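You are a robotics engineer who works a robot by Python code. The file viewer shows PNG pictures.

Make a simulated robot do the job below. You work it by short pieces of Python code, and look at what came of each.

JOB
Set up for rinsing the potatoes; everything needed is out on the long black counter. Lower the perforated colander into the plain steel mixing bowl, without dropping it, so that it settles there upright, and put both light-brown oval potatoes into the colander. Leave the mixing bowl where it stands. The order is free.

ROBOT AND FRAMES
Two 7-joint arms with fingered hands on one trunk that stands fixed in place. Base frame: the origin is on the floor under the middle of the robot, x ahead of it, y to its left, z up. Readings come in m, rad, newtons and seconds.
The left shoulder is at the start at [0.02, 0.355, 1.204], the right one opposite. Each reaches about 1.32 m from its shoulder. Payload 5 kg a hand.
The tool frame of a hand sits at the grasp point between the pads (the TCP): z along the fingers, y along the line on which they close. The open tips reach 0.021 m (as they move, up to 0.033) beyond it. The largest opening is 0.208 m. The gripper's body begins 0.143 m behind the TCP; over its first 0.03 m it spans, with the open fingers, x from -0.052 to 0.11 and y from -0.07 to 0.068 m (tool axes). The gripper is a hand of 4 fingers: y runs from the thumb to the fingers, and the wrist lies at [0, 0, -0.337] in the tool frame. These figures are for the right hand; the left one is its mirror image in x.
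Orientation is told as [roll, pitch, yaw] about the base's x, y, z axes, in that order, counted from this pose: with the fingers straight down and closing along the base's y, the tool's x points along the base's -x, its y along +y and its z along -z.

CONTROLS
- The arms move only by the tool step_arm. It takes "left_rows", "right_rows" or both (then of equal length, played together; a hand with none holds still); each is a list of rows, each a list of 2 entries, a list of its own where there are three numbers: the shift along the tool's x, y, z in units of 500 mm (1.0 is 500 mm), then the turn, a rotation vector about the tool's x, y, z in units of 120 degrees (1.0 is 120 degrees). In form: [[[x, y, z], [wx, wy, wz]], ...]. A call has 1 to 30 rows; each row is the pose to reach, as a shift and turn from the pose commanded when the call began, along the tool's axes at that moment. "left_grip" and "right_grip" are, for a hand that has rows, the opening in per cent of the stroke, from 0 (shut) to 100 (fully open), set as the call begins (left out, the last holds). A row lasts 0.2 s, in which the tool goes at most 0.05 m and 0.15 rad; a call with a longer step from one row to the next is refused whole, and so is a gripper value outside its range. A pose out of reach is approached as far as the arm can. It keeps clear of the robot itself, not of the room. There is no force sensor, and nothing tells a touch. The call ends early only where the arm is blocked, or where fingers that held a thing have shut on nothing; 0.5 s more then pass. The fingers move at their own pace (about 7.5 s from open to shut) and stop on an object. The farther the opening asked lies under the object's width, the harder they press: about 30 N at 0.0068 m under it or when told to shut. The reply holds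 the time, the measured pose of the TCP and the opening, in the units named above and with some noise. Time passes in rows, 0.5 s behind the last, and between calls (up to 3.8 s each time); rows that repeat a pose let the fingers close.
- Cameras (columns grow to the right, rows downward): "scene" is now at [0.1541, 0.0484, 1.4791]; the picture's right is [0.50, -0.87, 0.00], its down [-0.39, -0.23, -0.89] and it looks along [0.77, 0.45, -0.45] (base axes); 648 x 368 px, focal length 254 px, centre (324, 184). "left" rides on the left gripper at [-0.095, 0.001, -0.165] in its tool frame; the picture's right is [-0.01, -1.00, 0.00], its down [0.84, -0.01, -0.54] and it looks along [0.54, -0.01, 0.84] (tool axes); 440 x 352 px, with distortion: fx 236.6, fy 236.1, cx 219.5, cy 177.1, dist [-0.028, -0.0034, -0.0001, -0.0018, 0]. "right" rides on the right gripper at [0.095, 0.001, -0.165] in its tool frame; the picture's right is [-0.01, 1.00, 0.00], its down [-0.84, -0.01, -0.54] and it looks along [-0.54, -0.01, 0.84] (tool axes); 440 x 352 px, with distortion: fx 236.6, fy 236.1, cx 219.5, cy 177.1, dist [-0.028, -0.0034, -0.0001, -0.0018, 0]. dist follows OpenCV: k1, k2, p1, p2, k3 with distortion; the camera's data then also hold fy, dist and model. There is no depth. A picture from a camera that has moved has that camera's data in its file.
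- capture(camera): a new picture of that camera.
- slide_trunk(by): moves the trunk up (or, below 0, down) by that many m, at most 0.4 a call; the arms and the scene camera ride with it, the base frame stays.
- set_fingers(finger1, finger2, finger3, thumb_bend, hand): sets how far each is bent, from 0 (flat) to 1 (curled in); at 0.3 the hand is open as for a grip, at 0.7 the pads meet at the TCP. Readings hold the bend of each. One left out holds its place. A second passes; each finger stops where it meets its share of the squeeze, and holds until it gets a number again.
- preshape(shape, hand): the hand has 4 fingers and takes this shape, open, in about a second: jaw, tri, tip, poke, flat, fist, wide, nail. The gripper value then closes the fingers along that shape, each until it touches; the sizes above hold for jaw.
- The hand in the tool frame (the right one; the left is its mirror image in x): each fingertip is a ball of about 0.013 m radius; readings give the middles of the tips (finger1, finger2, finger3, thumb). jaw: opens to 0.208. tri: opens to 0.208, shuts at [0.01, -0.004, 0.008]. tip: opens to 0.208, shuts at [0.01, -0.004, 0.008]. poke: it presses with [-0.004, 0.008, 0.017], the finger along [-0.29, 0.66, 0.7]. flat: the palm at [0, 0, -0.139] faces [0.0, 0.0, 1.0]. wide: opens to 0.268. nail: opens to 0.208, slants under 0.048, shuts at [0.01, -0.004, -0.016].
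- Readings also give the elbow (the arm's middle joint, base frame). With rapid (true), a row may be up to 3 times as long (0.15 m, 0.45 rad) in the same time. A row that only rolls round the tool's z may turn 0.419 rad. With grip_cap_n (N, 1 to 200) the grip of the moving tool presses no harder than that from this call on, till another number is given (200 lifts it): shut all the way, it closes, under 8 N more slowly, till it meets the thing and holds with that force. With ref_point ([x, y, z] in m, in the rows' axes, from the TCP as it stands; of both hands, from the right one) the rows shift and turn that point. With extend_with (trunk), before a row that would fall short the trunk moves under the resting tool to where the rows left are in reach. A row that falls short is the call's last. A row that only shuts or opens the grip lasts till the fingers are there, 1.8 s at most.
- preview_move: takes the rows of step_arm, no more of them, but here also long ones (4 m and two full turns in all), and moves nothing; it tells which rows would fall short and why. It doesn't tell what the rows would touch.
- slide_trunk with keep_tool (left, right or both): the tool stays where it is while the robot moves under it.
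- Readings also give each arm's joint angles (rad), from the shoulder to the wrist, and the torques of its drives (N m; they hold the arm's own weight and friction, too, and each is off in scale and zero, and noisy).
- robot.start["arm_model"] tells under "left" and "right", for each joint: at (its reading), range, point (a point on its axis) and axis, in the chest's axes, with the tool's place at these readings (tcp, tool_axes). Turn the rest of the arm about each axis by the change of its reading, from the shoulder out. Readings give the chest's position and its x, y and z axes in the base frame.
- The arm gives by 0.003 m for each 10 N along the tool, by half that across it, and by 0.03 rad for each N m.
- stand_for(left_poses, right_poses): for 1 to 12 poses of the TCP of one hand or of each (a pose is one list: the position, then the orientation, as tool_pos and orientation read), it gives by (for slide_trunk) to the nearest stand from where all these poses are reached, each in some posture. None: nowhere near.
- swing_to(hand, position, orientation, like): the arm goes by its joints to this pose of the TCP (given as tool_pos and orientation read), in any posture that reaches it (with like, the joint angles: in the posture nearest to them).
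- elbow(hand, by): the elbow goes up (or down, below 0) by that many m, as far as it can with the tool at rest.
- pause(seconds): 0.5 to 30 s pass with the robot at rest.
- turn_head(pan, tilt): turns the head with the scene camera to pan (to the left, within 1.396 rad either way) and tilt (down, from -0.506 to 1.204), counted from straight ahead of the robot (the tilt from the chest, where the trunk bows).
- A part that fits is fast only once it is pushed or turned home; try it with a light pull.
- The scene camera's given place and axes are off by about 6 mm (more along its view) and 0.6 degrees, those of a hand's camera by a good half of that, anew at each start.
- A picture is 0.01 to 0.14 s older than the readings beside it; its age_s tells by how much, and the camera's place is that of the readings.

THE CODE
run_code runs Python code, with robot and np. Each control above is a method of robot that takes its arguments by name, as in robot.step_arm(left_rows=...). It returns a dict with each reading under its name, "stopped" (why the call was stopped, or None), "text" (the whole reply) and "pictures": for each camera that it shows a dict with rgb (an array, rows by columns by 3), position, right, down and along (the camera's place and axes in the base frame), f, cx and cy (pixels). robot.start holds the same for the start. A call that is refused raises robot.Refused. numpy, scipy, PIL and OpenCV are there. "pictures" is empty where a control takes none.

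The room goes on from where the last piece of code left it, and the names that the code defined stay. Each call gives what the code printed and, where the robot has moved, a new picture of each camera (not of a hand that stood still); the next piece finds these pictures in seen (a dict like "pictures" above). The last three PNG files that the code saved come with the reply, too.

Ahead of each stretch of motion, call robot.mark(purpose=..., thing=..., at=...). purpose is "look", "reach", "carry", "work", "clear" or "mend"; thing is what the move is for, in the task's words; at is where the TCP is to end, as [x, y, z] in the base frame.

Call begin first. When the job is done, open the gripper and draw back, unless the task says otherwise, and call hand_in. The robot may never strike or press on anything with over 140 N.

Request:
begin()

```text
The code runs in /workdir/runs/start0.
time: 0.0
left_tool_pos: [0.6005, 0.572, 1.2346]
left_orientation: [0.0, 0.0, 0.318]
left_gripper_width: 0.2077
left_shape: jaw
left_bend: [0.3, 0.3, 0.3, 0.3]
left_fingertips: [[-0.0288, 0.1171, 0.0079], [0.0292, 0.1171, 0.008], [0.0286, -0.1172, 0.0081], [-0.0291, -0.1164, 0.0079]]
left_joint angles: [-0.337, 2.26, 0.578, 1.649, 2.225, -1.642, 2.311]
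left_joint torques: [34.03, 28.48, 21.31, -12.52, -0.05, 0.03, 0.2]
left_elbow: [0.1594, 0.7364, 1.5136]
right_tool_pos: [0.5708, -0.0006, 1.2491]
right_orientation: [0.001, -0.001, 0.319]
right_gripper_width: 0.2077
right_shape: jaw
right_bend: [0.3, 0.3, 0.3, 0.3]
right_fingertips: [[0.0289, 0.1163, 0.0086], [-0.0291, 0.1164, 0.0087], [-0.0298, -0.1154, 0.0087], [0.0292, -0.1162, 0.0076]]
right_joint angles: [2.246, 0.239, -1.66, 1.531, -0.92, 1.674, 2.548]
right_joint torques: [49.13, 17.18, 24.33, -11.87, 0.37, 0.73, -0.51]
right_elbow: [0.4143, -0.4392, 1.5147]
trunk travel left (down, up): [-0.582, 0.039]
chest position: [0.0001, -0.0007, 1.2032]
chest axes: [[1.0, 0.0, -0.0006], [0.0, 1.0, 0.0], [0.0006, 0.0, 1.0]]
head pan, tilt: [0.525, 0.469]
at 0 s; pictures: scene, right, left
```

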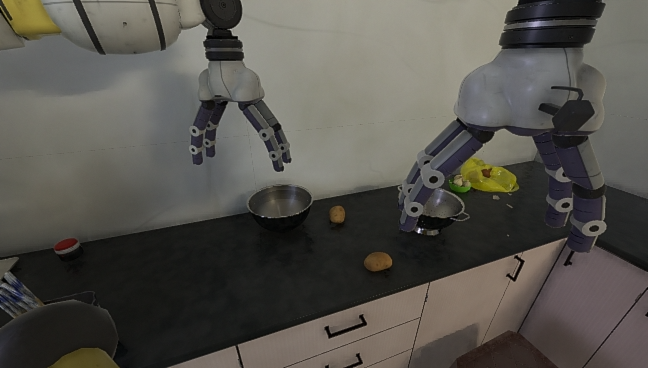

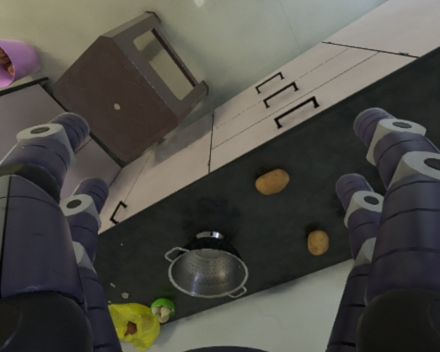

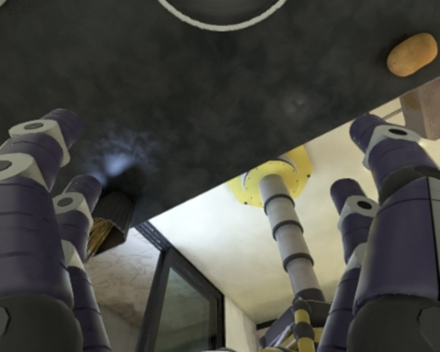

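```python
from PIL import Image
import json
s=robot.start
print(s.keys())
for k,p in s['pictures'].items():
    print(k,{a:(b if a!='rgb' else b.shape) for a,b in p.items()})
print(s['arm_model'])
def up(img,name,sc=3,box=None):
    im=Image.fromarray(img)
    if box: im=im.crop(box)
    im=im.resize((im.width*sc,im.height*sc),Image.BICUBIC); im.save(name)
P0=s['pictures']
up(P0['scene']['rgb'],'a.png',5,(230,150,530,300))
up(P0['right']['rgb'],'b.png',3)
up(P0['left']['rgb'],'c.png',3)
```

```text
dict_keys(['stopped', 'text', 'time', 'left_tool_pos', 'left_orientation', 'left_gripper_width', 'left_shape', 'left_bend', 'left_fingertips', 'left_joint angles', 'left_joint torques', 'left_elbow', 'right_tool_pos', 'right_orientation', 'right_gripper_width', 'right_shape', 'right_bend', 'right_fingertips', 'right_joint angles', 'right_joint torques', 'right_elbow', 'trunk travel left (down, up)', 'chest position', 'chest axes', 'head pan, tilt', 'pictures', 'arm_model'])
scene {'position': array([0.1541, 0.0484, 1.4791]), 'right': array([ 0.5009, -0.8655,  0.    ]), 'down': array([-0.3918, -0.2267, -0.8917]), 'along': array([ 0.7718,  0.4466, -0.4527]), 'f': 254.0, 'cx': 324.0, 'cy': 184.0, 'age_s': 0.048, 'rgb': (368, 648, 3)}
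right {'position': array([ 0.481 , -0.0267,  1.4137]), 'right': array([-0.2999,  0.9539,  0.0013]), 'down': array([0.8037, 0.252 , 0.539 ]), 'along': array([ 0.5138,  0.1627, -0.8423]), 'f': 236.6, 'cx': 219.5, 'cy': 177.1, 'fy': 236.1, 'dist': array([-0.028 , -0.0034, -0.0001, -0.0018,  0.    ]), 'model': 'radial', 'age_s': 0.051, 'rgb': (352, 440, 3)}
left {'position': array([0.6903, 0.6026, 1.3996]), 'right': array([ 3.283e-01, -9.445e-01,  4.000e-04]), 'down': array([-0.7959, -0.2764,  0.5387]), 'along': array([-0.5088, -0.1773, -0.8425]), 'f': 236.6, 'cx': 219.5, 'cy': 177.1, 'fy': 236.1, 'dist': array([-0.028 , -0.0034, -0.0001, -0.0018,  0.    ]), 'model': 'radial', 'age_s': 0.039, 'rgb': (352, 440, 3)}
{'left': {'at': [-0.33667, 2.2595, 0.57788, 1.64986, 2.22564, -1.64305, 2.31012], 'range': [[-1.15192, 2.96706], [-0.40143, 2.56563], [-2.56563, 2.56563], [0.03491, 2.51327], [-2.86234, 2.86234], [-2.00713, 2.00713], [-3.00197, 3.00197]], 'point': [[0.02, 0.2686, 0.0], [0.02, 0.3553, 0.0], [0.0521, 0.4734, 0.0917], [0.1616, 0.7359, 0.3102], [0.3091, 0.7022, 0.3438], [0.6003, 0.572, 0.3674], [0.6004, 0.572, 0.3124]], 'axis': [[0.0, -1.0, 0.0], [0.9439, 0.0, -0.3304], [-0.2099, -0.7721, -0.5998], [0.3019, 0.5323, -0.7909], [-0.9104, 0.4071, -0.0736], [-0.4082, -0.9129, -0.0001], [-0.0014, 0.0005, 1.0]], 'slides': [False, False, False, False, False, False, False], 'tcp': [0.6008, 0.5718, 0.0302], 'tool_axes': [[-0.9496, -0.3135, -0.0012], [-0.3135, 0.9496, -0.0009], [0.0014, -0.0005, -1.0]]}, 'right': {'at': [2.24554, 0.23946, -1.66033, 1.52996, -0.91979, 1.67325, 2.54731], 'range': [[-1.15192, 2.96706], [-0.40143, 2.56563], [-2.56563, 2.56563], [0.03491, 2.51327], [-2.86234, 2.86234], [-2.00713, 2.00713], [-3.00197, 3.00197]], 'point': [[0.02, -0.2686, 0.0], [0.02, -0.3553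, 0.0], [0.136, -0.3916, 0.0928], [0.4155, -0.4402, 0.3122], [0.4841, -0.3064, 0.35], [0.5708, -0.0002, 0.3828], [0.5708, -0.0002, 0.3278]], 'axis': [[0.0, -1.0, 0.0], [0.6247, 0.0, -0.7808], [0.7586, -0.2371, 0.6069], [-0.6057, 0.0868, 0.7909], [0.271, 0.9571, 0.1025], [-0.9622, 0.2725, -0.0005], [0.0005, 0.0, -1.0]], 'slides': [False, False, False, False, False, False, False], 'tcp': [0.571, -0.0002, 0.0457], 'tool_axes': [[-0.9498, -0.313, -0.0005], [-0.313, 0.9498, -0.0002], [0.0005, 0.0, -1.0]]}}
at 0 s; pictures: a.png, b.png, c.png
```

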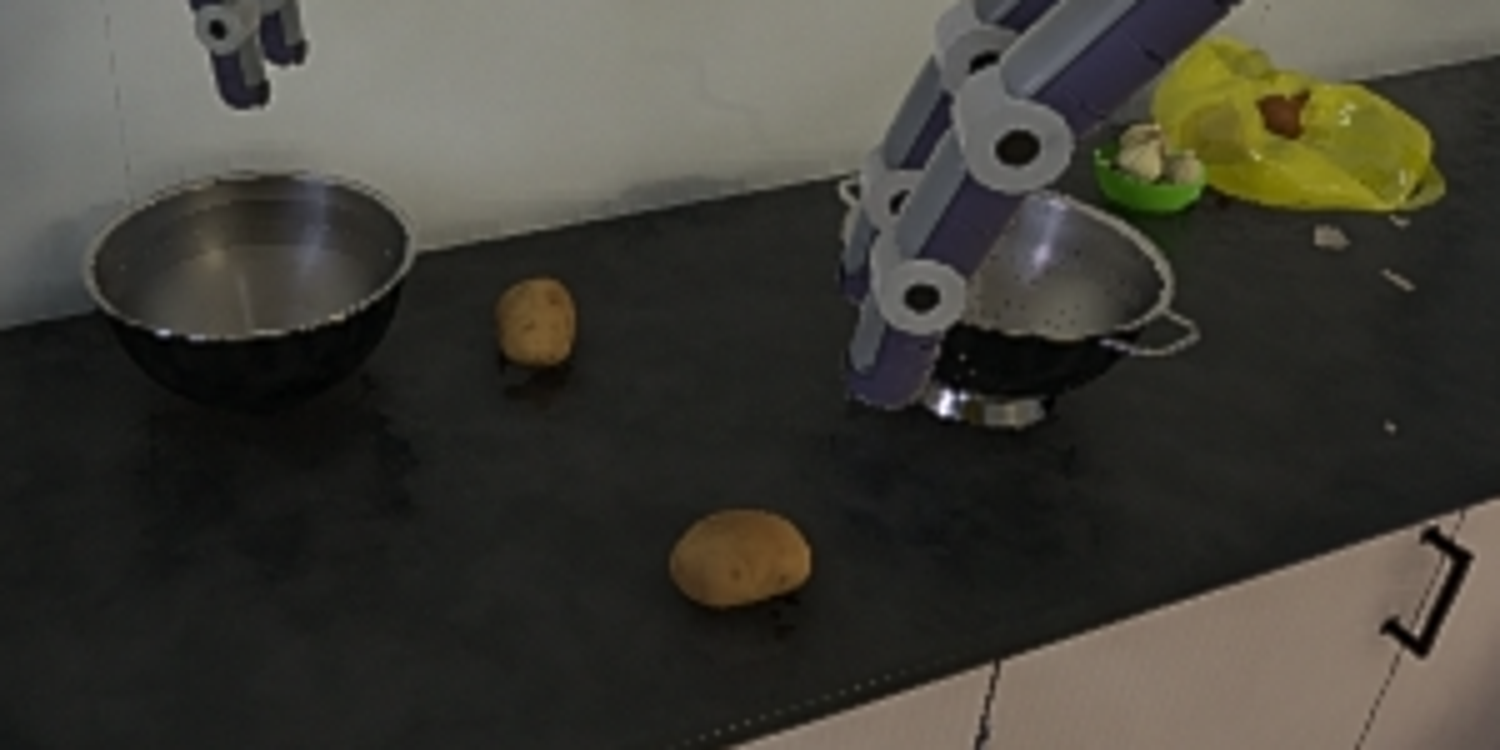

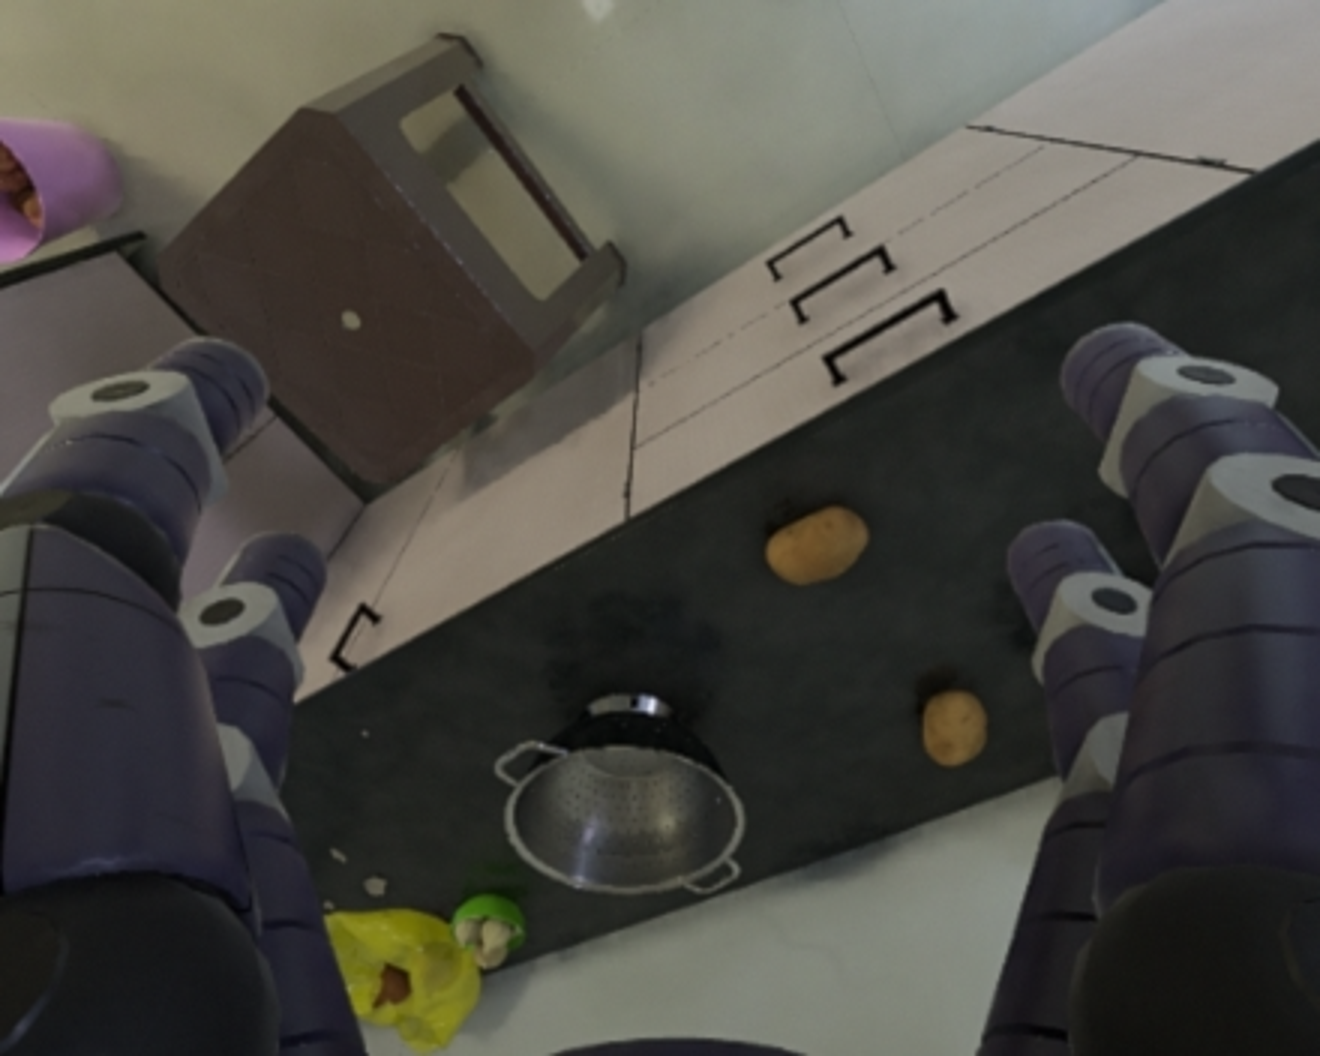

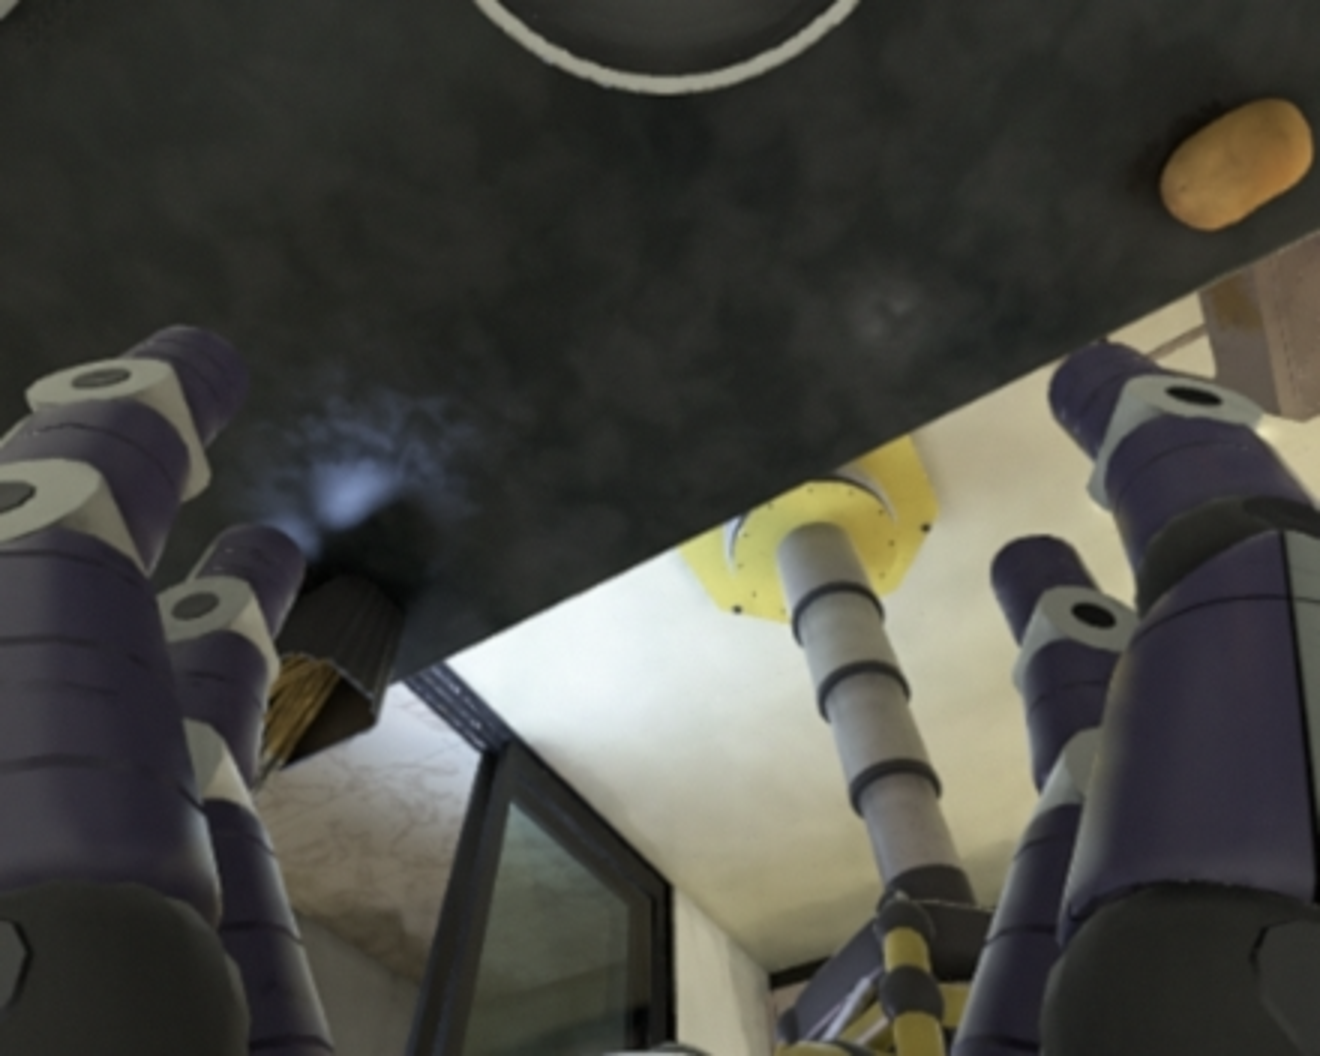

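```python
import cv2
from scipy.spatial.transform import Rotation as Rot
from scipy.optimize import least_squares
def Kd(p):
    K=np.array([[p['f'],0,p['cx']],[0,p.get('fy',p['f']),p['cy']],[0,0,1.]])
    return K,np.array(p.get('dist',np.zeros(5)),float)
def Rc(p): return np.array([p['right'],p['down'],p['along']],float).T
def ray(p,uv):
    K,d=Kd(p)
    n=cv2.undistortPoints(np.array(uv,float).reshape(-1,1,2),K,d).reshape(2)
    v=Rc(p)@np.array([n[0],n[1],1]); return np.array(p['position'],float),v/np.linalg.norm(v)
def proj(p,X):
    K,d=Kd(p)
    X=np.array(X,float).reshape(-1,3)
    Xc=(X-p['position'])@Rc(p)
    return cv2.projectPoints(Xc,np.zeros(3),np.zeros(3),K,d)[0].reshape(-1,2)
def tri(obs):
    A=np.zeros((3,3));b=np.zeros(3);rs=[]
    for p,uv in obs:
        o,v=ray(p,uv);M=np.eye(3)-np.outer(v,v);A+=M;b+=M@o;rs.append((o,M))
    X=np.linalg.solve(A,b)
    return X,[round(float(np.linalg.norm(M@(X-o))),4) for o,M in rs]
def onz(p,uv,z):
    o,v=ray(p,uv);return o+v*(z-o[2])/v[2]
np.set_printoptions(precision=4,suppress=True)
def avg(cam,n=6):
    ps=[robot.capture(camera=cam)['pictures'][cam] for _ in range(n)]
    q=dict(ps[-1]); q['rgb']=np.mean([p['rgb'] for p in ps],0).round().astype(np.uint8)
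    for k in ['position','right','down','along']: q[k]=np.mean([p[k] for p in ps],0)
    return q
S0=avg('scene',4);R0=avg('right',4);L0=avg('left',3)
print(tri([(S0,(378,261.5)),(R0,(272,181.4)),(L0,(412,54.4))]))
print(tri([(S0,(337,214.2)),(R0,(317.7,242.2))]))
def gam(img,g=0.6): return (255*(img/255.)**g).astype(np.uint8)
up(gam(S0['rgb']),'a.png',10,(235,170,355,245))
up(gam(S0['rgb']),'b.png',10,(360,170,480,280))
up(gam(R0['rgb']),'c.png',10,(155,220,265,310))
```

```text
(array([0.7825, 0.2155, 0.8744]), [0.007, 0.0044, 0.0031])
(array([0.9298, 0.437 , 0.9039]), [0.002, 0.002])
at 0 s; pictures: a.png, b.png, c.png
```

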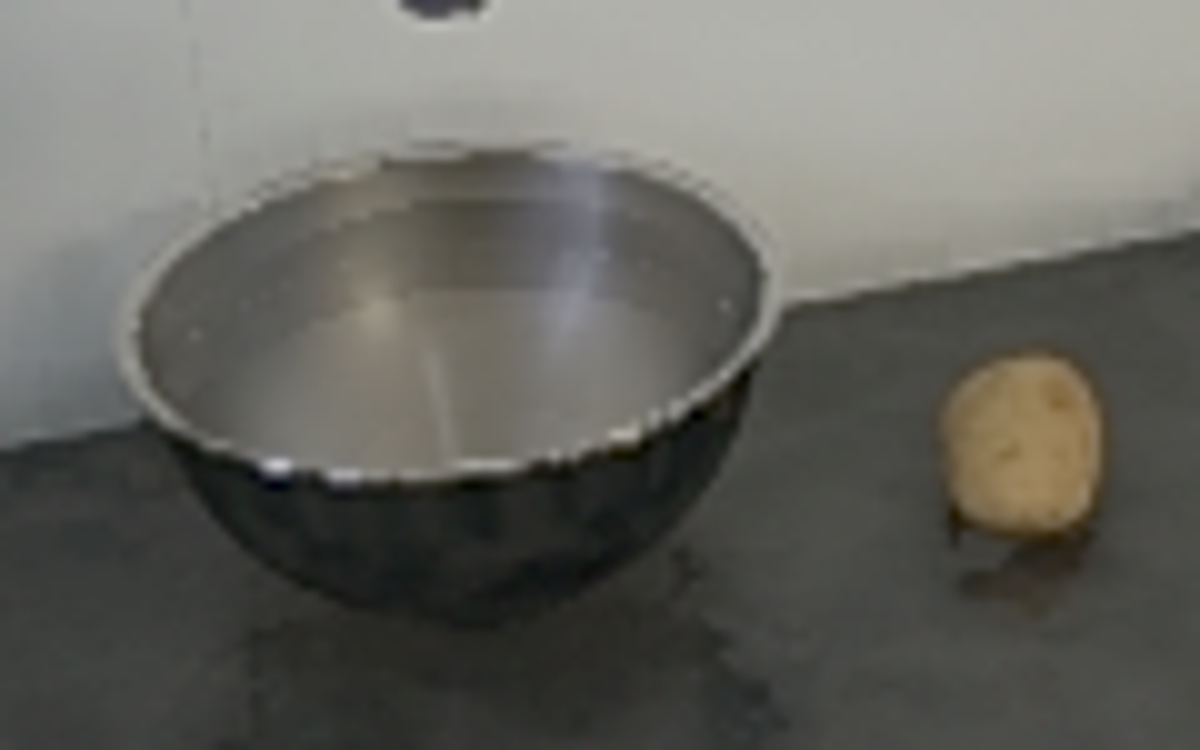

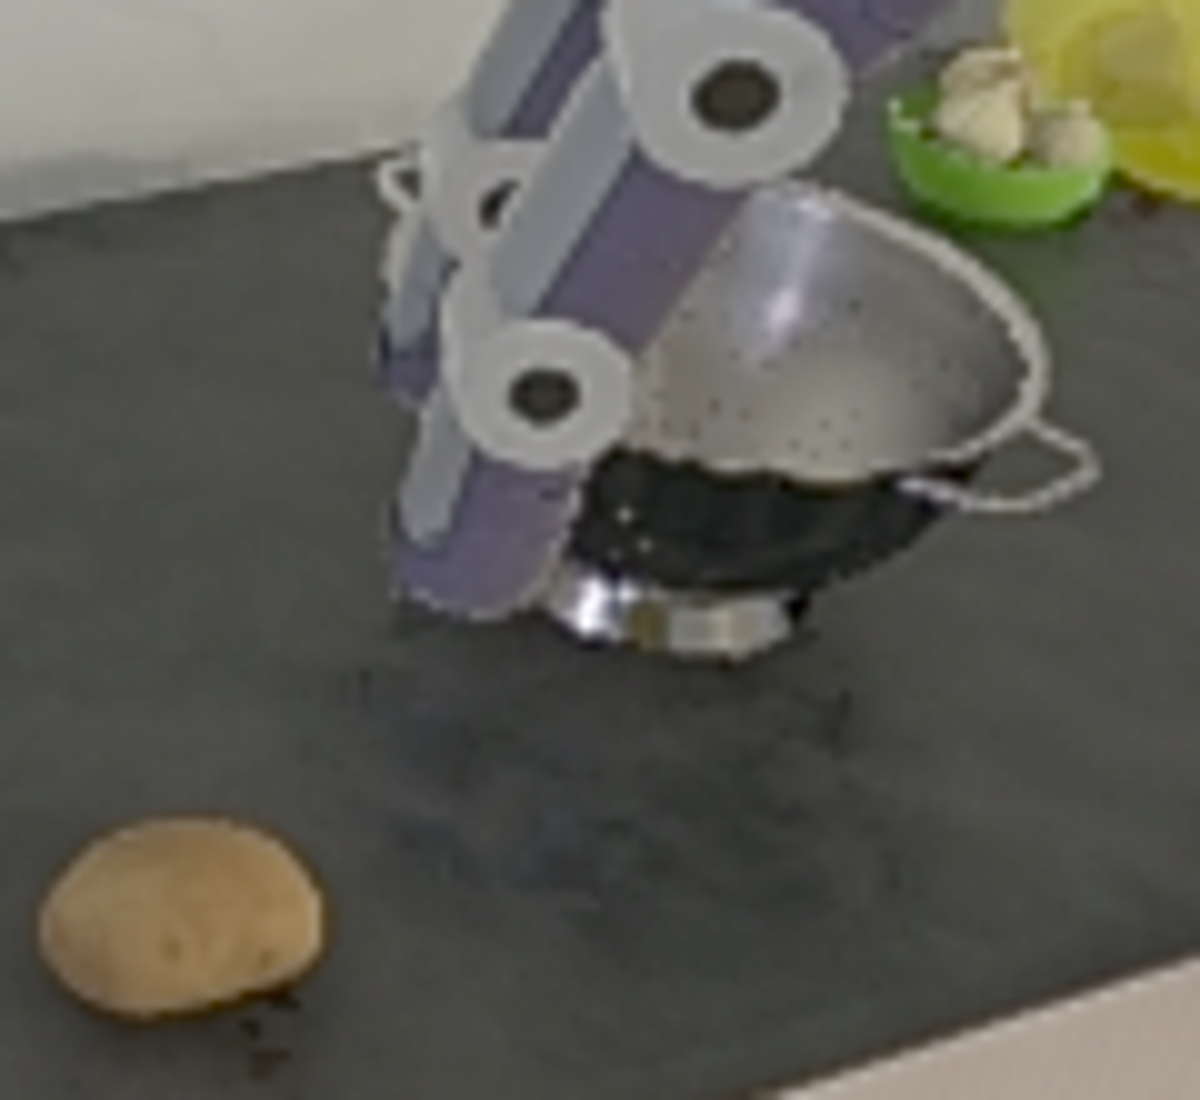

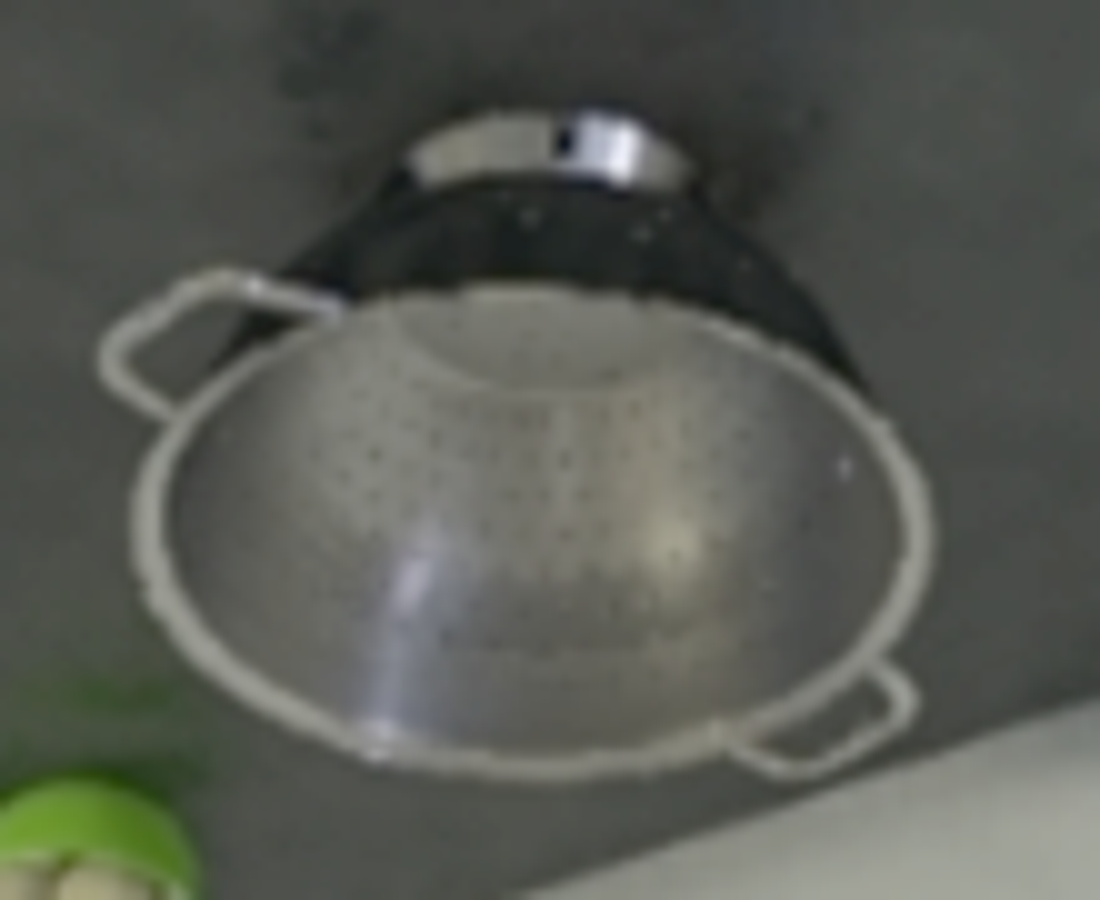

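```python
def edgepts(p,a,b,n=14,w=4):
    g=cv2.GaussianBlur(p['rgb'].astype(float).mean(2),(0,0),0.7)
    from scipy.ndimage import map_coordinates
    a=np.array(a,float);b=np.array(b,float);d=(b-a)/np.linalg.norm(b-a);nn=np.array([-d[1],d[0]])
    out=[]
    for t in np.linspace(0,1,n):
        c=a+(b-a)*t; ss=np.arange(-w,w+.01,.1)
        v=np.mean([map_coordinates(g,[c[1]+ss*nn[1]+k*d[1],c[0]+ss*nn[0]+k*d[0]],order=1) for k in (-1,0,1)],0)
        gr=np.abs(np.gradient(v)); gr=np.where(gr>0.5*gr.max(),gr,0)
        out.append(c+nn*(ss*gr).sum()/gr.sum())
    return np.array(out)
E={}
E['Sf']=edgepts(S0,(190,361),(555,241))
E['Rf']=edgepts(R0,(105,231),(430,52))
E['Lf']=edgepts(L0,(155,217),(395,100))
E['Sb']=np.vstack([edgepts(S0,(95,240),(240,214),6),edgepts(S0,(318,200),(392,186),4)])
E['Rb']=edgepts(R0,(175,319),(345,261),10)
for k,v in E.items():
    p={'S':S0,'R':R0,'L':L0}[k[0]]
    Q=np.array([onz(p,u,0.85) for u in v]); c=np.polyfit(Q[:,1],Q[:,0],1); print(k,c,np.abs(np.polyval(c,Q[:,1])-Q[:,0]).max())
up(gam(S0['rgb']),'a.png',8,(175,90,305,185))
up(gam(S0['rgb']),'b.png',5,(390,140,620,265))
def tipsW(r,h):
    R=Rtool(r[h+'_orientation']);return np.array(r[h+'_tool_pos'])+np.array(r[h+'_fingertips'])@R.T
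def Rtool(o): return Rot.from_euler('xyz',o).as_matrix()@np.diag([-1.,1,-1])
print(Rtool(s['right_orientation']))
print((proj(S0,tipsW(s,'left'))-[175,90])*8); print((proj(S0,tipsW(s,'right'))-[390,140])*5)
print(proj(R0,tipsW(s,'right'))*3+1.5,proj(L0,tipsW(s,'left'))*3+1.5)
```

```text
Sf [-1.1769  0.8676] 0.0004560601902986461
Rf [-1.1899  0.8786] 0.0007973993489667208
Lf [-1.1882  0.9035] 0.004643147804317127
Sb [-1.1912  1.7989] 0.0011531631569414724
Rb [-1.1843  1.7967] 0.008452895965742835
[[-0.9495 -0.3136  0.0006]
 [-0.3136  0.9495  0.0013]
 [-0.001   0.001  -1.    ]]
[[262.0948 498.6419]
 [158.6842 556.1238]
 [812.4168 611.1351]
 [872.1243 546.0371]]
[[ 83.3515 416.9076]
 [ 70.086  323.1801]
 [808.7659 399.1047]
 [933.6493 514.0282]]
[[1100.8515  376.229 ]
 [1040.6317  560.8184]
 [ 272.2098  571.9385]
 [ 197.7162  388.3881]] [[ 202.8317  380.925 ]
 [ 265.736   565.1293]
 [1041.4286  573.4164]
 [1105.1792  394.4653]]
at 0 s; pictures: a.png, b.png
```

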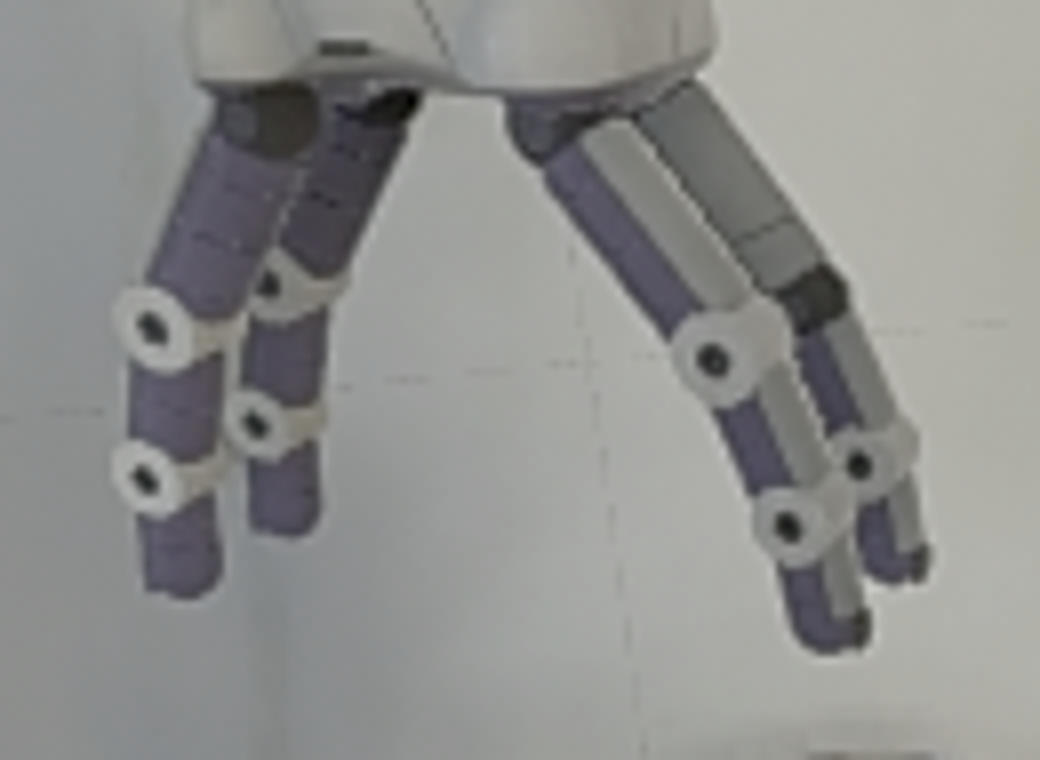

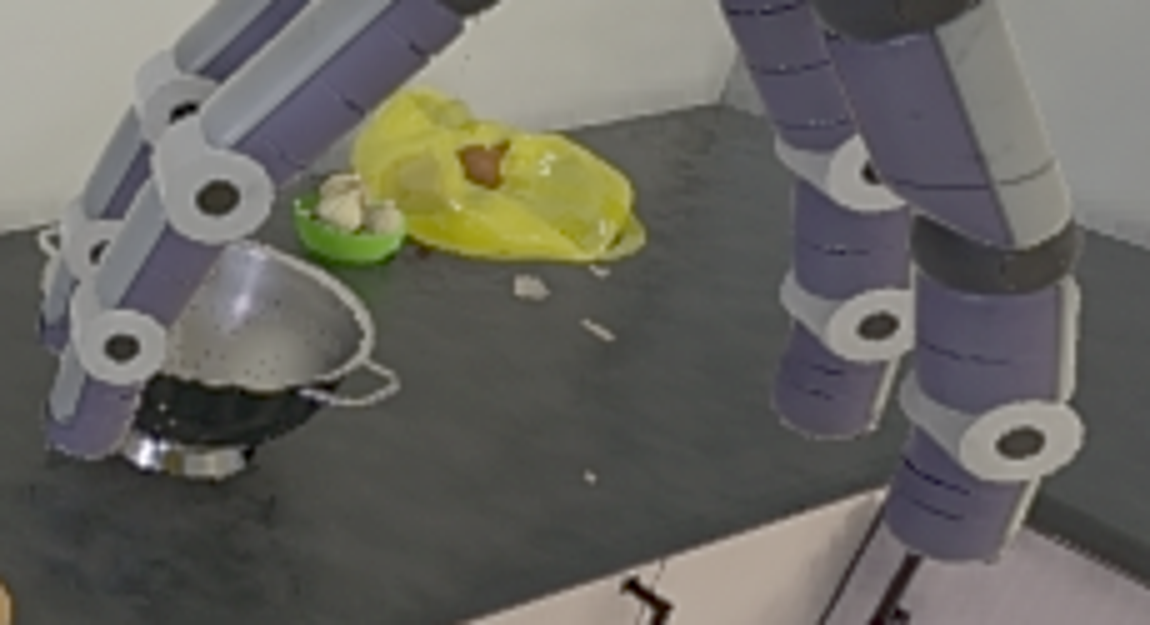

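```python
def cvt(pts,box,sc): return np.array(pts,float).reshape(-1,2)/sc+np.array(box)-0.5
bowlS=cvt([(128,345),(150,400),(205,443),(277,467),(345,477),(480,470),(560,456),(625,437),(700,392),(752,345),(775,290),(755,240),(700,195),(620,160),(520,148),(430,152),(330,175),(250,212),(170,275)],(235,170),10)
bowlL=cvt([(490,5),(530,40),(590,72),(660,85),(730,80),(790,52),(845,5)],(0,0),3)
colR=cvt([(147,520),(165,450),(215,390),(280,340),(380,305),(520,290),(650,303),(780,355),(870,420),(917,520),(900,610),(830,690),(720,740),(560,768),(380,745),(260,695),(180,630)],(155,220),10)
colS=cvt([(790,190),(870,215),(950,255),(1010,310),(1038,370),(1020,415),(960,452),(850,477),(750,472),(650,452),(395,250)],(360,170),10)
footR=cvt([(412,155),(450,125),(520,112),(600,112),(660,135),(690,165)],(155,220),10)
footS=cvt([(550,610),(590,640),(650,652),(730,657),(790,635)],(360,170),10)
tipS_l=cvt([(284,505),(182,567),(830,620),(895,555)],(175,90),8)
tipS_r=cvt([(85,420),(822,397),(945,515)],(390,140),5)
def blob(p,uv):
    im=p['rgb'].astype(float); m=((im[...,0]-im[...,2])>28)&(im[...,0]>im[...,1]*1.12)
    n,lab,st,ce=cv2.connectedComponentsWithStats(m.astype(np.uint8))
    l=lab[int(uv[1]),int(uv[0])]; return ce[l],lab==l
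bA={k:blob(p,uv) for k,p,uv in [('S',S0,(378,261)),('R',R0,(272,181)),('L',L0,(412,54))]}
bB={k:blob(p,uv) for k,p,uv in [('S',S0,(337,214)),('R',R0,(318,242))]}
print({k:v[0] for k,v in bA.items()},{k:v[0] for k,v in bB.items()})
crS=cvt([(590,477),(531,288),(598,329)],(390,140),5); crR=cvt([(365,734),(376,885),(339,855)],(0,0),3)
def adj(p,d):
    q=dict(p);R=Rot.from_rotvec(d[3:]).as_matrix();q['position']=p['position']+d[:3]
    for k in ['right','down','along']: q[k]=R@p[k]
    return q
def circ(c,r,n=360):
    t=np.linspace(0,2*np.pi,n);return np.c_[c[0]+r*np.cos(t),c[1]+r*np.sin(t),np.full(n,c[2])]
def cdist(p,c,r,pts):
    C=proj(p,circ(c,r,120)).astype(np.float64)
    out=[]
    A=C[:-1];B=C[1:];D=B-A
    for u in pts:
        t=np.clip(((u-A)*D).sum(1)/(D*D).sum(1),0,1);e=u-(A+D*t[:,None]);i=np.argmin((e*e).sum(1))
        out.append((D[i,0]*e[i,1]-D[i,1]*e[i,0])/np.linalg.norm(D[i]))
    return np.array(out)
def res(x,show=False):
    C={'S':adj(S0,x[:6]),'R':adj(R0,x[6:12]),'L':adj(L0,x[12:18])}
    h,sl,of,ob=x[18:22];bw=x[22:26];cl=x[26:30];fr=x[30];A=x[31:34];B=x[34:37];cr=x[37:43].reshape(3,2)
    r={}
    r['prior']=np.r_[x[:3]/.005,x[3:6]/.008,x[6:9]/.003,x[9:12]/.005,x[12:15]/.003,x[15:18]/.005]
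    for k,v in E.items():
        Q=np.array([onz(C[k[0]],u,h) for u in v]); r[k]=(Q[:,0]-sl*Q[:,1]-(of if k[1]=='f' else ob))/(0.005 if k[1]=='f' else .012)
    r['bw']=np.r_[cdist(C['S'],bw[:3],bw[3],bowlS),cdist(C['L'],bw[:3],bw[3],bowlL)]/.5
    r['cl']=np.r_[cdist(C['S'],cl[:3],cl[3],colS),cdist(C['R'],cl[:3],cl[3],colR)]/.5
    r['ft']=np.r_[cdist(C['S'],[*cl[:2],h],fr,footS),cdist(C['R'],[*cl[:2],h],fr,footR)]/.8
    r['A']=np.concatenate([proj(C[k],A)[0]-v[0] for k,v in bA.items()])/.7
    r['B']=np.concatenate([proj(C[k],B)[0]-v[0] for k,v in bB.items()])/.7
    X=np.c_[cr,np.full(3,h+.002)]
    r['cr']=np.r_[(proj(C['S'],X)-crS).ravel(),(proj(C['R'],X)-crR).ravel()]/.6
    r['tips']=np.r_[(proj(C['S'],tipsW(s,'left'))-tipS_l).ravel()/1.,(proj(C['S'],tipsW(s,'right')[[0,2,3]])-tipS_r).ravel()/1.5]
    r['z']=np.array([A[2]-h-.025,B[2]-h-.025])/.005
    if show:
        for k,v in r.items(): print(k,np.sqrt((v**2).mean()).round(2),end='; ')
    return np.concatenate(list(r.values()))
x0=np.r_[np.zeros(18),.86,-1.185,.88,1.79,.78,.6,.96,.11,1.0,.1,.97,.1,.05,.78,.215,.88,.94,.44,.88,np.array([onz(R0,u,.86)[:2] for u in crR]).ravel()]
f=least_squares(res,x0,x_scale=.01,loss='soft_l1');x=f.x;res(x,True)
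sd=np.sqrt(np.diag(np.linalg.inv(f.jac.T@f.jac)))
print()
for n,a,b in [('S',0,6),('R',6,12),('L',12,18),('h,sl,of,ob',18,22),('bowl',22,26),('col',26,31),('A',31,34),('B',34,37)]: print(n,x[a:b],sd[a:b])
X0=x.copy();Sc,Rcal,Lcal=adj(S0,x[:6]),adj(R0,x[6:12]),adj(L0,x[12:18])
for u in cvt([(110,360),(230,280),(175,415),(340,305),(910,705),(800,770),(870,660),(725,740)],(155,220),10):
    q=onz(Rcal,u,x[28])-x[26:29];print(q,np.hypot(*q[:2]),np.degrees(np.arctan2(q[1],q[0])))
for u in cvt([(1090,465),(1000,505),(1030,425),(905,485),(385,175)],(360,170),10):
    q=onz(Sc,u,x[28])-x[26:29];print('S',q,np.hypot(*q[:2]),np.degrees(np.arctan2(q[1],q[0])))
```

```text
{'S': array([378.1119, 261.1595]), 'R': array([271.6959, 181.5154]), 'L': array([412.2936,  54.5554])} {'S': array([337.1279, 214.0046]), 'R': array([317.4019, 242.2201])}
prior 0.51; Sf 0.25; Rf 0.29; Lf 0.35; Sb 0.24; Rb 0.28; bw 0.72; cl 0.42; ft 0.41; A 0.22; B 0.5; cr 0.25; tips 0.37; z 1.83; 
S [ 0.0005 -0.0019  0.0035  0.005   0.0084  0.0063] [0.002  0.0025 0.0022 0.0026 0.0034 0.0035]
R [ 0.0003 -0.0022  0.0007 -0.0026 -0.0008 -0.0039] [0.0023 0.0025 0.0026 0.0034 0.0031 0.0034]
L [ 0.0002 -0.0007  0.0006 -0.003  -0.0006 -0.0008] [0.0025 0.0026 0.0027 0.0049 0.0044 0.0037]
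h,sl,of,ob [ 0.8357 -1.1781  0.8832  1.8239] [0.0044 0.0087 0.0047 0.0135]
bowl [0.8093 0.6369 0.9732 0.1248] [0.0033 0.0031 0.0032 0.0011]
col [1.1092 0.1276 0.9649 0.1191 0.0604] [0.0077 0.0023 0.0045 0.0014 0.0039]
A [0.7826 0.2144 0.8734] [0.0036 0.0022 0.0043]
B [0.9713 0.4691 0.8634] [0.0079 0.0062 0.0068]
[-0.0503 -0.1405 -0.    ] 0.14926992048639182 -109.70895836055638
[-0.0943 -0.1145  0.    ] 0.14830765964124354 -129.4877514485755
[-0.0317 -0.118   0.    ] 0.12214274347260484 -105.04888916903172
[-0.0934 -0.0827  0.    ] 0.12472597963187917 -138.4659148472129
[0.0429 0.1408 0.    ] 0.14717131202291078 73.04717728779656
[0.0896 0.1189 0.    ] 0.14883303081096422 52.996500266584164
[0.023  0.1194 0.    ] 0.12159183671282828 79.11008972311572
[0.08  0.089 0.   ] 0.11966832746137933 48.06294113626533
S [-0.0497 -0.1398  0.    ] 0.1483616826060552 -109.5679675968295
S [-0.0921 -0.1146  0.    ] 0.14705306177273433 -128.7906277403922
S [-0.032  -0.1192  0.    ] 0.12338508240648545 -105.02303897721464
S [-0.0953 -0.0847  0.    ] 0.1275223356829914 -138.3864081563343
S [0.0457 0.1392 0.    ] 0.14645370645638753 71.83551795187991
at 0 s; pictures: none, as the robot has not moved
```

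```python
cl=X0[26:30];bw=X0[22:26];h=X0[18]
bot=cvt([(398,325),(430,360),(475,380),(520,388),(570,388),(620,380),(675,348)],(155,220),10)
f=least_squares(lambda y:cdist(Rcal,[cl[0],cl[1],y[0]],y[1],bot),[.86,.05]);print('bottom',f.x,f.fun)
def mind(p,uv,c,zs): return np.array([np.linalg.norm(onz(p,uv,z)[:2]-c[:2]) for z in zs])
zs=cl[2]-np.arange(0,.125,.01)
silR=cvt([(212,368),(250,312),(290,268),(330,235),(370,200),(862,388),(835,342),(800,295),(760,252),(720,215)],(155,220),10)
silS=cvt([(980,470),(945,510),(900,550),(850,578),(815,592)],(360,170),10)
print(np.c_[cl[2]-zs,np.min([mind(Rcal,u,cl,zs) for u in silR[:5]],0),np.min([mind(Rcal,u,cl,zs) for u in silR[5:]],0),np.min([mind(Sc,u,cl,zs) for u in silS],0)])
silB=cvt([(165,430),(185,475),(220,525),(270,570),(340,603),(420,620),(490,625),(560,605),(630,565),(690,505),(730,440),(752,375)],(235,170),10)
zs=bw[2]-np.arange(0,.145,.01)
print(np.c_[bw[2]-zs,np.min([mind(Sc,u,bw,zs) for u in silB[:7]],0),np.min([mind(Sc,u,bw,zs) for u in silB[6:]],0)])
def ontool(p,uv,r,hd,xv):
    R=Rtool(r[hd+'_orientation']);o,v=ray(p,uv);o=R.T@(o-np.array(r[hd+'_tool_pos']));v=R.T@v
    return o+v*(xv-o[0])/v[0]
for u in cvt([(152,327),(146,479),(712,358),(788,525)],(175,90),8): print(ontool(Sc,u,s,'left',.045))
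for u in cvt([(217,197),(122,347),(1021,440)],(390,140),5): print(ontool(Sc,u,s,'right',.045))
# potato ellipsoids
def contour(m):
    M=cv2.resize(m.astype(np.float32),None,fx=4,fy=4,interpolation=cv2.INTER_LINEAR)>.5
    c=max(cv2.findContours(M.astype(np.uint8),cv2.RETR_EXTERNAL,cv2.CHAIN_APPROX_NONE)[0],key=len)[:,0]
    return (c+.5)/4-.5
def ellfit(obs,c0,yaw0):
    rs=[[ray(p,u) for u in c[::max(1,len(c)//40)]] for p,c in obs]
    O=np.array([o for r in rs for o,v in r]);V=np.array([v for r in rs for o,v in r])
    def fn(y):
        M=Rot.from_euler('z',y[6]).as_matrix()/y[3:6]
        o=(O-y[:3])@M;v=V@M;v/=np.linalg.norm(v,axis=1)[:,None]
        return (np.linalg.norm(np.cross(o,v),axis=1)-1)*np.cbrt(np.prod(y[3:6]))
    f=least_squares(fn,[*c0,.048,.032,.03,yaw0],x_scale=[.01]*6+[.3]);return f.x,f.fun.std()
CC={'S':Sc,'R':Rcal,'L':Lcal}
print(ellfit([(CC[k],contour(v[1])) for k,v in bA.items()],X0[31:34],-.8))
print(ellfit([(CC[k],contour(v[1])) for k,v in bB.items()],X0[34:37],.5))
```

```text
bottom [0.8598 0.0565] [-0.011   0.3006  0.1298 -0.0891 -0.188   0.0101 -0.1606]
[[0.     0.1249 0.1249 0.1287]
 [0.01   0.1188 0.1186 0.1204]
 [0.02   0.1139 0.1134 0.114 ]
 [0.03   0.1102 0.1094 0.11  ]
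 [0.04   0.1075 0.1058 0.1072]
 [0.05   0.1032 0.1018 0.1027]
 [0.06   0.0981 0.0964 0.0985]
 [0.07   0.0918 0.0907 0.0929]
 [0.08   0.0859 0.0847 0.0848]
 [0.09   0.0805 0.0782 0.0762]
 [0.1    0.0743 0.0717 0.069 ]
 [0.11   0.0693 0.0666 0.0647]
 [0.12   0.0658 0.0629 0.0636]]
[[0.     0.1301 0.1336]
 [0.01   0.1238 0.1264]
 [0.02   0.1193 0.1208]
 [0.03   0.1169 0.1171]
 [0.04   0.1155 0.1154]
 [0.05   0.1126 0.1114]
 [0.06   0.1086 0.1074]
 [0.07   0.1044 0.1019]
 [0.08   0.0971 0.0953]
 [0.09   0.0873 0.0879]
 [0.1    0.0761 0.0786]
 [0.11   0.0639 0.0667]
 [0.12   0.0523 0.0542]
 [0.13   0.041  0.041 ]
 [0.14   0.0279 0.0279]]
[ 0.045   0.093  -0.0798]
[ 0.045   0.1093 -0.0288]
[ 0.045  -0.0949 -0.0798]
[ 0.045  -0.1133 -0.0288]
[ 0.045   0.0969 -0.0801]
[ 0.045   0.1142 -0.0294]
[ 0.045  -0.1095 -0.0294]
(array([ 0.7819,  0.2147,  0.8764,  0.0497,  0.0389,  0.    , -0.7056]), np.float64(9.032913828853642e-06))
(array([0.9646, 0.463 , 0.8715, 0.0528, 0.0332, 0.0272, 0.4702]), np.float64(0.0013204701102805705))
at 0 s; pictures: none, as the robot has not moved
```

```python
from scipy.spatial.transform import Slerp
from scipy.interpolate import PchipInterpolator
cmd={'p':np.array(s['left_tool_pos']),'R':Rtool(s['left_orientation'])}
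Z=np.array([0,0,1.])
def uaz(a): a=np.radians(a);return np.array([np.cos(a),np.sin(a),0])
def Rrim(phi,al):
    u=uaz(phi);a=np.radians(al);z=-np.sin(a)*u-np.cos(a)*Z;y=-np.cos(a)*u+np.sin(a)*Z
    return np.c_[np.cross(y,z),y,z]
def eul(R): return Rot.from_matrix(R@np.diag([-1.,1,-1])).as_euler('xyz')
def torows(poses):
    return [[(cmd['R'].T@(p-cmd['p'])/.5).tolist(),(Rot.from_matrix(cmd['R'].T@R).as_rotvec()/np.radians(120)).tolist()] for p,R in poses]
def ease(n,a=.25,b=.3):
    t=(np.arange(n)+.5)/n;v=np.minimum(1,np.minimum(t/a,(1-t)/b));v=np.sin(v*np.pi/2);return np.cumsum(v)/v.sum()
def bez(ctrl,R1,n,R0=None,a=.25,b=.3,rr=(0,1)):
    from math import comb
    ctrl=np.array(ctrl,float);k=len(ctrl)-1;t=np.linspace(0,1,400)
    B=sum(comb(k,i)*(t**i*(1-t)**(k-i))[:,None]*ctrl[i] for i in range(k+1))
    L=np.r_[0,np.cumsum(np.linalg.norm(np.diff(B,axis=0),axis=1))]+t*1e-9;L/=L[-1]
    sl=Slerp([0,1],Rot.from_matrix([cmd['R'] if R0 is None else R0,R1]))
    return [(np.array([np.interp(e,L,B[:,j]) for j in range(3)]),sl(np.clip((e-rr[0])/(rr[1]-rr[0]),0,1)).as_matrix()) for e in ease(n,a,b)]
def steps(poses):
    ps=[(cmd['p'],cmd['R'])]+list(poses)
    return max(np.linalg.norm(b[0]-a[0]) for a,b in zip(ps,ps[1:])),max(Rot.from_matrix(a[1].T@b[1]).magnitude() for a,b in zip(ps,ps[1:]))
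def rep(r):
    print('t',r['time'],'stopped',r['stopped']);
    for k in ['left_tool_pos','left_orientation','left_gripper_width','left_bend','left_fingertips','left_joint angles','left_joint torques','left_elbow','chest position']: print(k,r.get(k))
    print('err',np.array(r['left_tool_pos'])-cmd['p'],Rot.from_matrix(Rtool(r['left_orientation'])@cmd['R'].T).as_rotvec())
def go(poses,**kw):
    r=robot.step_arm(left_rows=torows(poses),**kw)
    cmd['p'],cmd['R']=poses[-1]
    rep(r)
    if r['stopped']: print(r['text'])
    return r
phi=158;Rg=Rrim(phi,33)
M=cl[:3]+uaz(phi)*0.109-Z*0.0165
pg=M-Rg[:,2]*0.008
ppre=pg+0.065*Z+0.012*uaz(phi)
path=bez([cmd['p'],[.85,.3,1.22],ppre+[-.02,.01,.1],ppre],Rg,26,rr=(0,.95))
print(pg,ppre,eul(Rg),steps(path))
print(robot.preview_move(left_rows=torows(path))['text'])
Rp=Rrim(200,27);pp=bw[:3]+uaz(200)*.113+Z*.03
print(robot.preview_move(left_rows=torows([(ppre,Rg),(pg,Rg),(pg+.19*Z,Rg),(pp+.15*Z,Rp),(pp,Rp)]))['text'])
```

```text
[1.0041 0.17   0.9551] [0.993  0.1745 1.0201] [ 0.576   0.     -1.9548] (np.float64(0.030273481723195533), 0.11681813872809774)
left hand would fall short: row 18, 19, 20, 21, 22, 23, 24, 25, 26 (row 18: joint 1, 2 at its end (1 is at the shoulder); short by 0.01 m and 0.035 rad; another posture of the arm reaches the last pose; with extend_with the robot looks for a place from which the rows are in reach)
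left fingertips at the last pose, as now bent (base frame): [[1.078, 0.109, 1.077], [1.1, 0.163, 1.077], [0.918, 0.236, 0.949], [0.896, 0.183, 0.949]]
left hand would fall short: row 1, 2, 3, 4 (row 1: joint 1, 2 at its end (1 is at the shoulder); short by 0.097 m and 0.367 rad; another posture of the arm reaches the last pose; with extend_with the robot looks for a place from which the rows are in reach)
left fingertips at the last pose, as now bent (base frame): [[0.815, 0.608, 1.049], [0.795, 0.662, 1.048], [0.599, 0.591, 0.942], [0.619, 0.536, 0.942]]
at 0 s; pictures: scene
```

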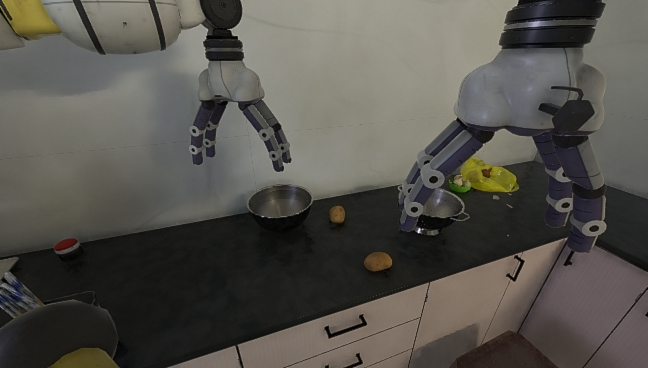

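```python
AM=s['arm_model']
def fk(q,hd='left',chest=None,pts=False):
    m=AM[hd];R=np.eye(3);t=np.zeros(3);P=[]
    for i in range(7):
        a=np.array(m['axis'][i]);p=np.array(m['point'][i]);P.append(R@p+t)
        Ri=Rot.from_rotvec(a/np.linalg.norm(a)*(q[i]-m['at'][i])).as_matrix()
        t=t+R@(p-Ri@p);R=R@Ri
    c=np.array(s['chest position']) if chest is None else chest
    out=(R@np.array(m['tcp'])+t+c,R@np.array(m['tool_axes']).T)
    return out+(np.array(P)+c,) if pts else out
def ik(p,R,q0,hd='left',w=1e-3,chest=None):
    lo,hi=np.array(AM[hd]['range']).T;lo=lo+.03;hi=hi-.03;q0=np.clip(q0,lo+1e-4,hi-1e-4)
    def fn(q):
        a,B=fk(q,hd,chest);return np.r_[a-p,.3*Rot.from_matrix(B@R.T).as_rotvec(),w*(q-q0)]
    f=least_squares(fn,q0,bounds=(lo,hi),max_nfev=60);return f.x,np.linalg.norm(f.fun[:6])
rng=np.random.default_rng(0);lo,hi=np.array(AM['left']['range']).T
for i in range(14):
    q,e=ik(pg,Rg,rng.uniform(lo,hi))
    if e<.003: print(q,fk(q,pts=True)[2][3])
print(robot.stand_for(left_poses=[[*pg,*eul(Rg)],[*pp,*eul(Rp)]]))
print(robot.stand_for(left_poses=[[*cl[:3],0,0,-1.9]]))
print(robot.stand_for(left_poses=[[.965,.463,.87,0,0,.47]]))
print(robot.stand_for(right_poses=[[*(bw[:3]+uaz(250)*.113+Z*.03),*eul(Rrim(250,33))]]))
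print(robot.stand_for(right_poses=[[*(bw[:3]-Z*.04),*eul(Rrim(240,25))]]))
```

```text
[ 1.4242  0.4575 -1.2472  1.3104 -2.0076  1.258  -2.7027] [0.4896 0.548  1.1458]
[ 1.7561  0.4697 -1.8131  1.3104 -1.6506  0.948  -2.6113] [0.4845 0.553  1.2811]
[ 2.0273  0.3341 -2.3175  1.3102 -1.2306  0.6444 -2.6669] [0.4715 0.4958 1.3967]
[ 1.0279  0.0846 -0.3664  1.3103  0.4377 -1.6701  0.0334] [0.4738 0.3843 0.97  ]
[ 1.321   0.4162 -1.0623  1.3105  1.0129 -1.3548  0.3847] [0.489  0.5309 1.1022]
[ 1.828   0.4494 -1.9384  1.3104 -1.5634  0.8753 -2.6079] [0.4821 0.5446 1.3108]
[ 1.2443  0.3695 -0.9154  1.3104  0.91   -1.4299  0.3314] [0.4876 0.5111 1.0688]
{'stopped': None, 'text': 'by: 0.0', 'by': 0.0, 'pictures': {}}
{'stopped': None, 'text': 'by: None', 'by': None, 'pictures': {}}
{'stopped': None, 'text': 'by: None', 'by': None, 'pictures': {}}
{'stopped': None, 'text': 'by: None', 'by': None, 'pictures': {}}
{'stopped': None, 'text': 'by: None', 'by': None, 'pictures': {}}
at 0 s; pictures: scene
```

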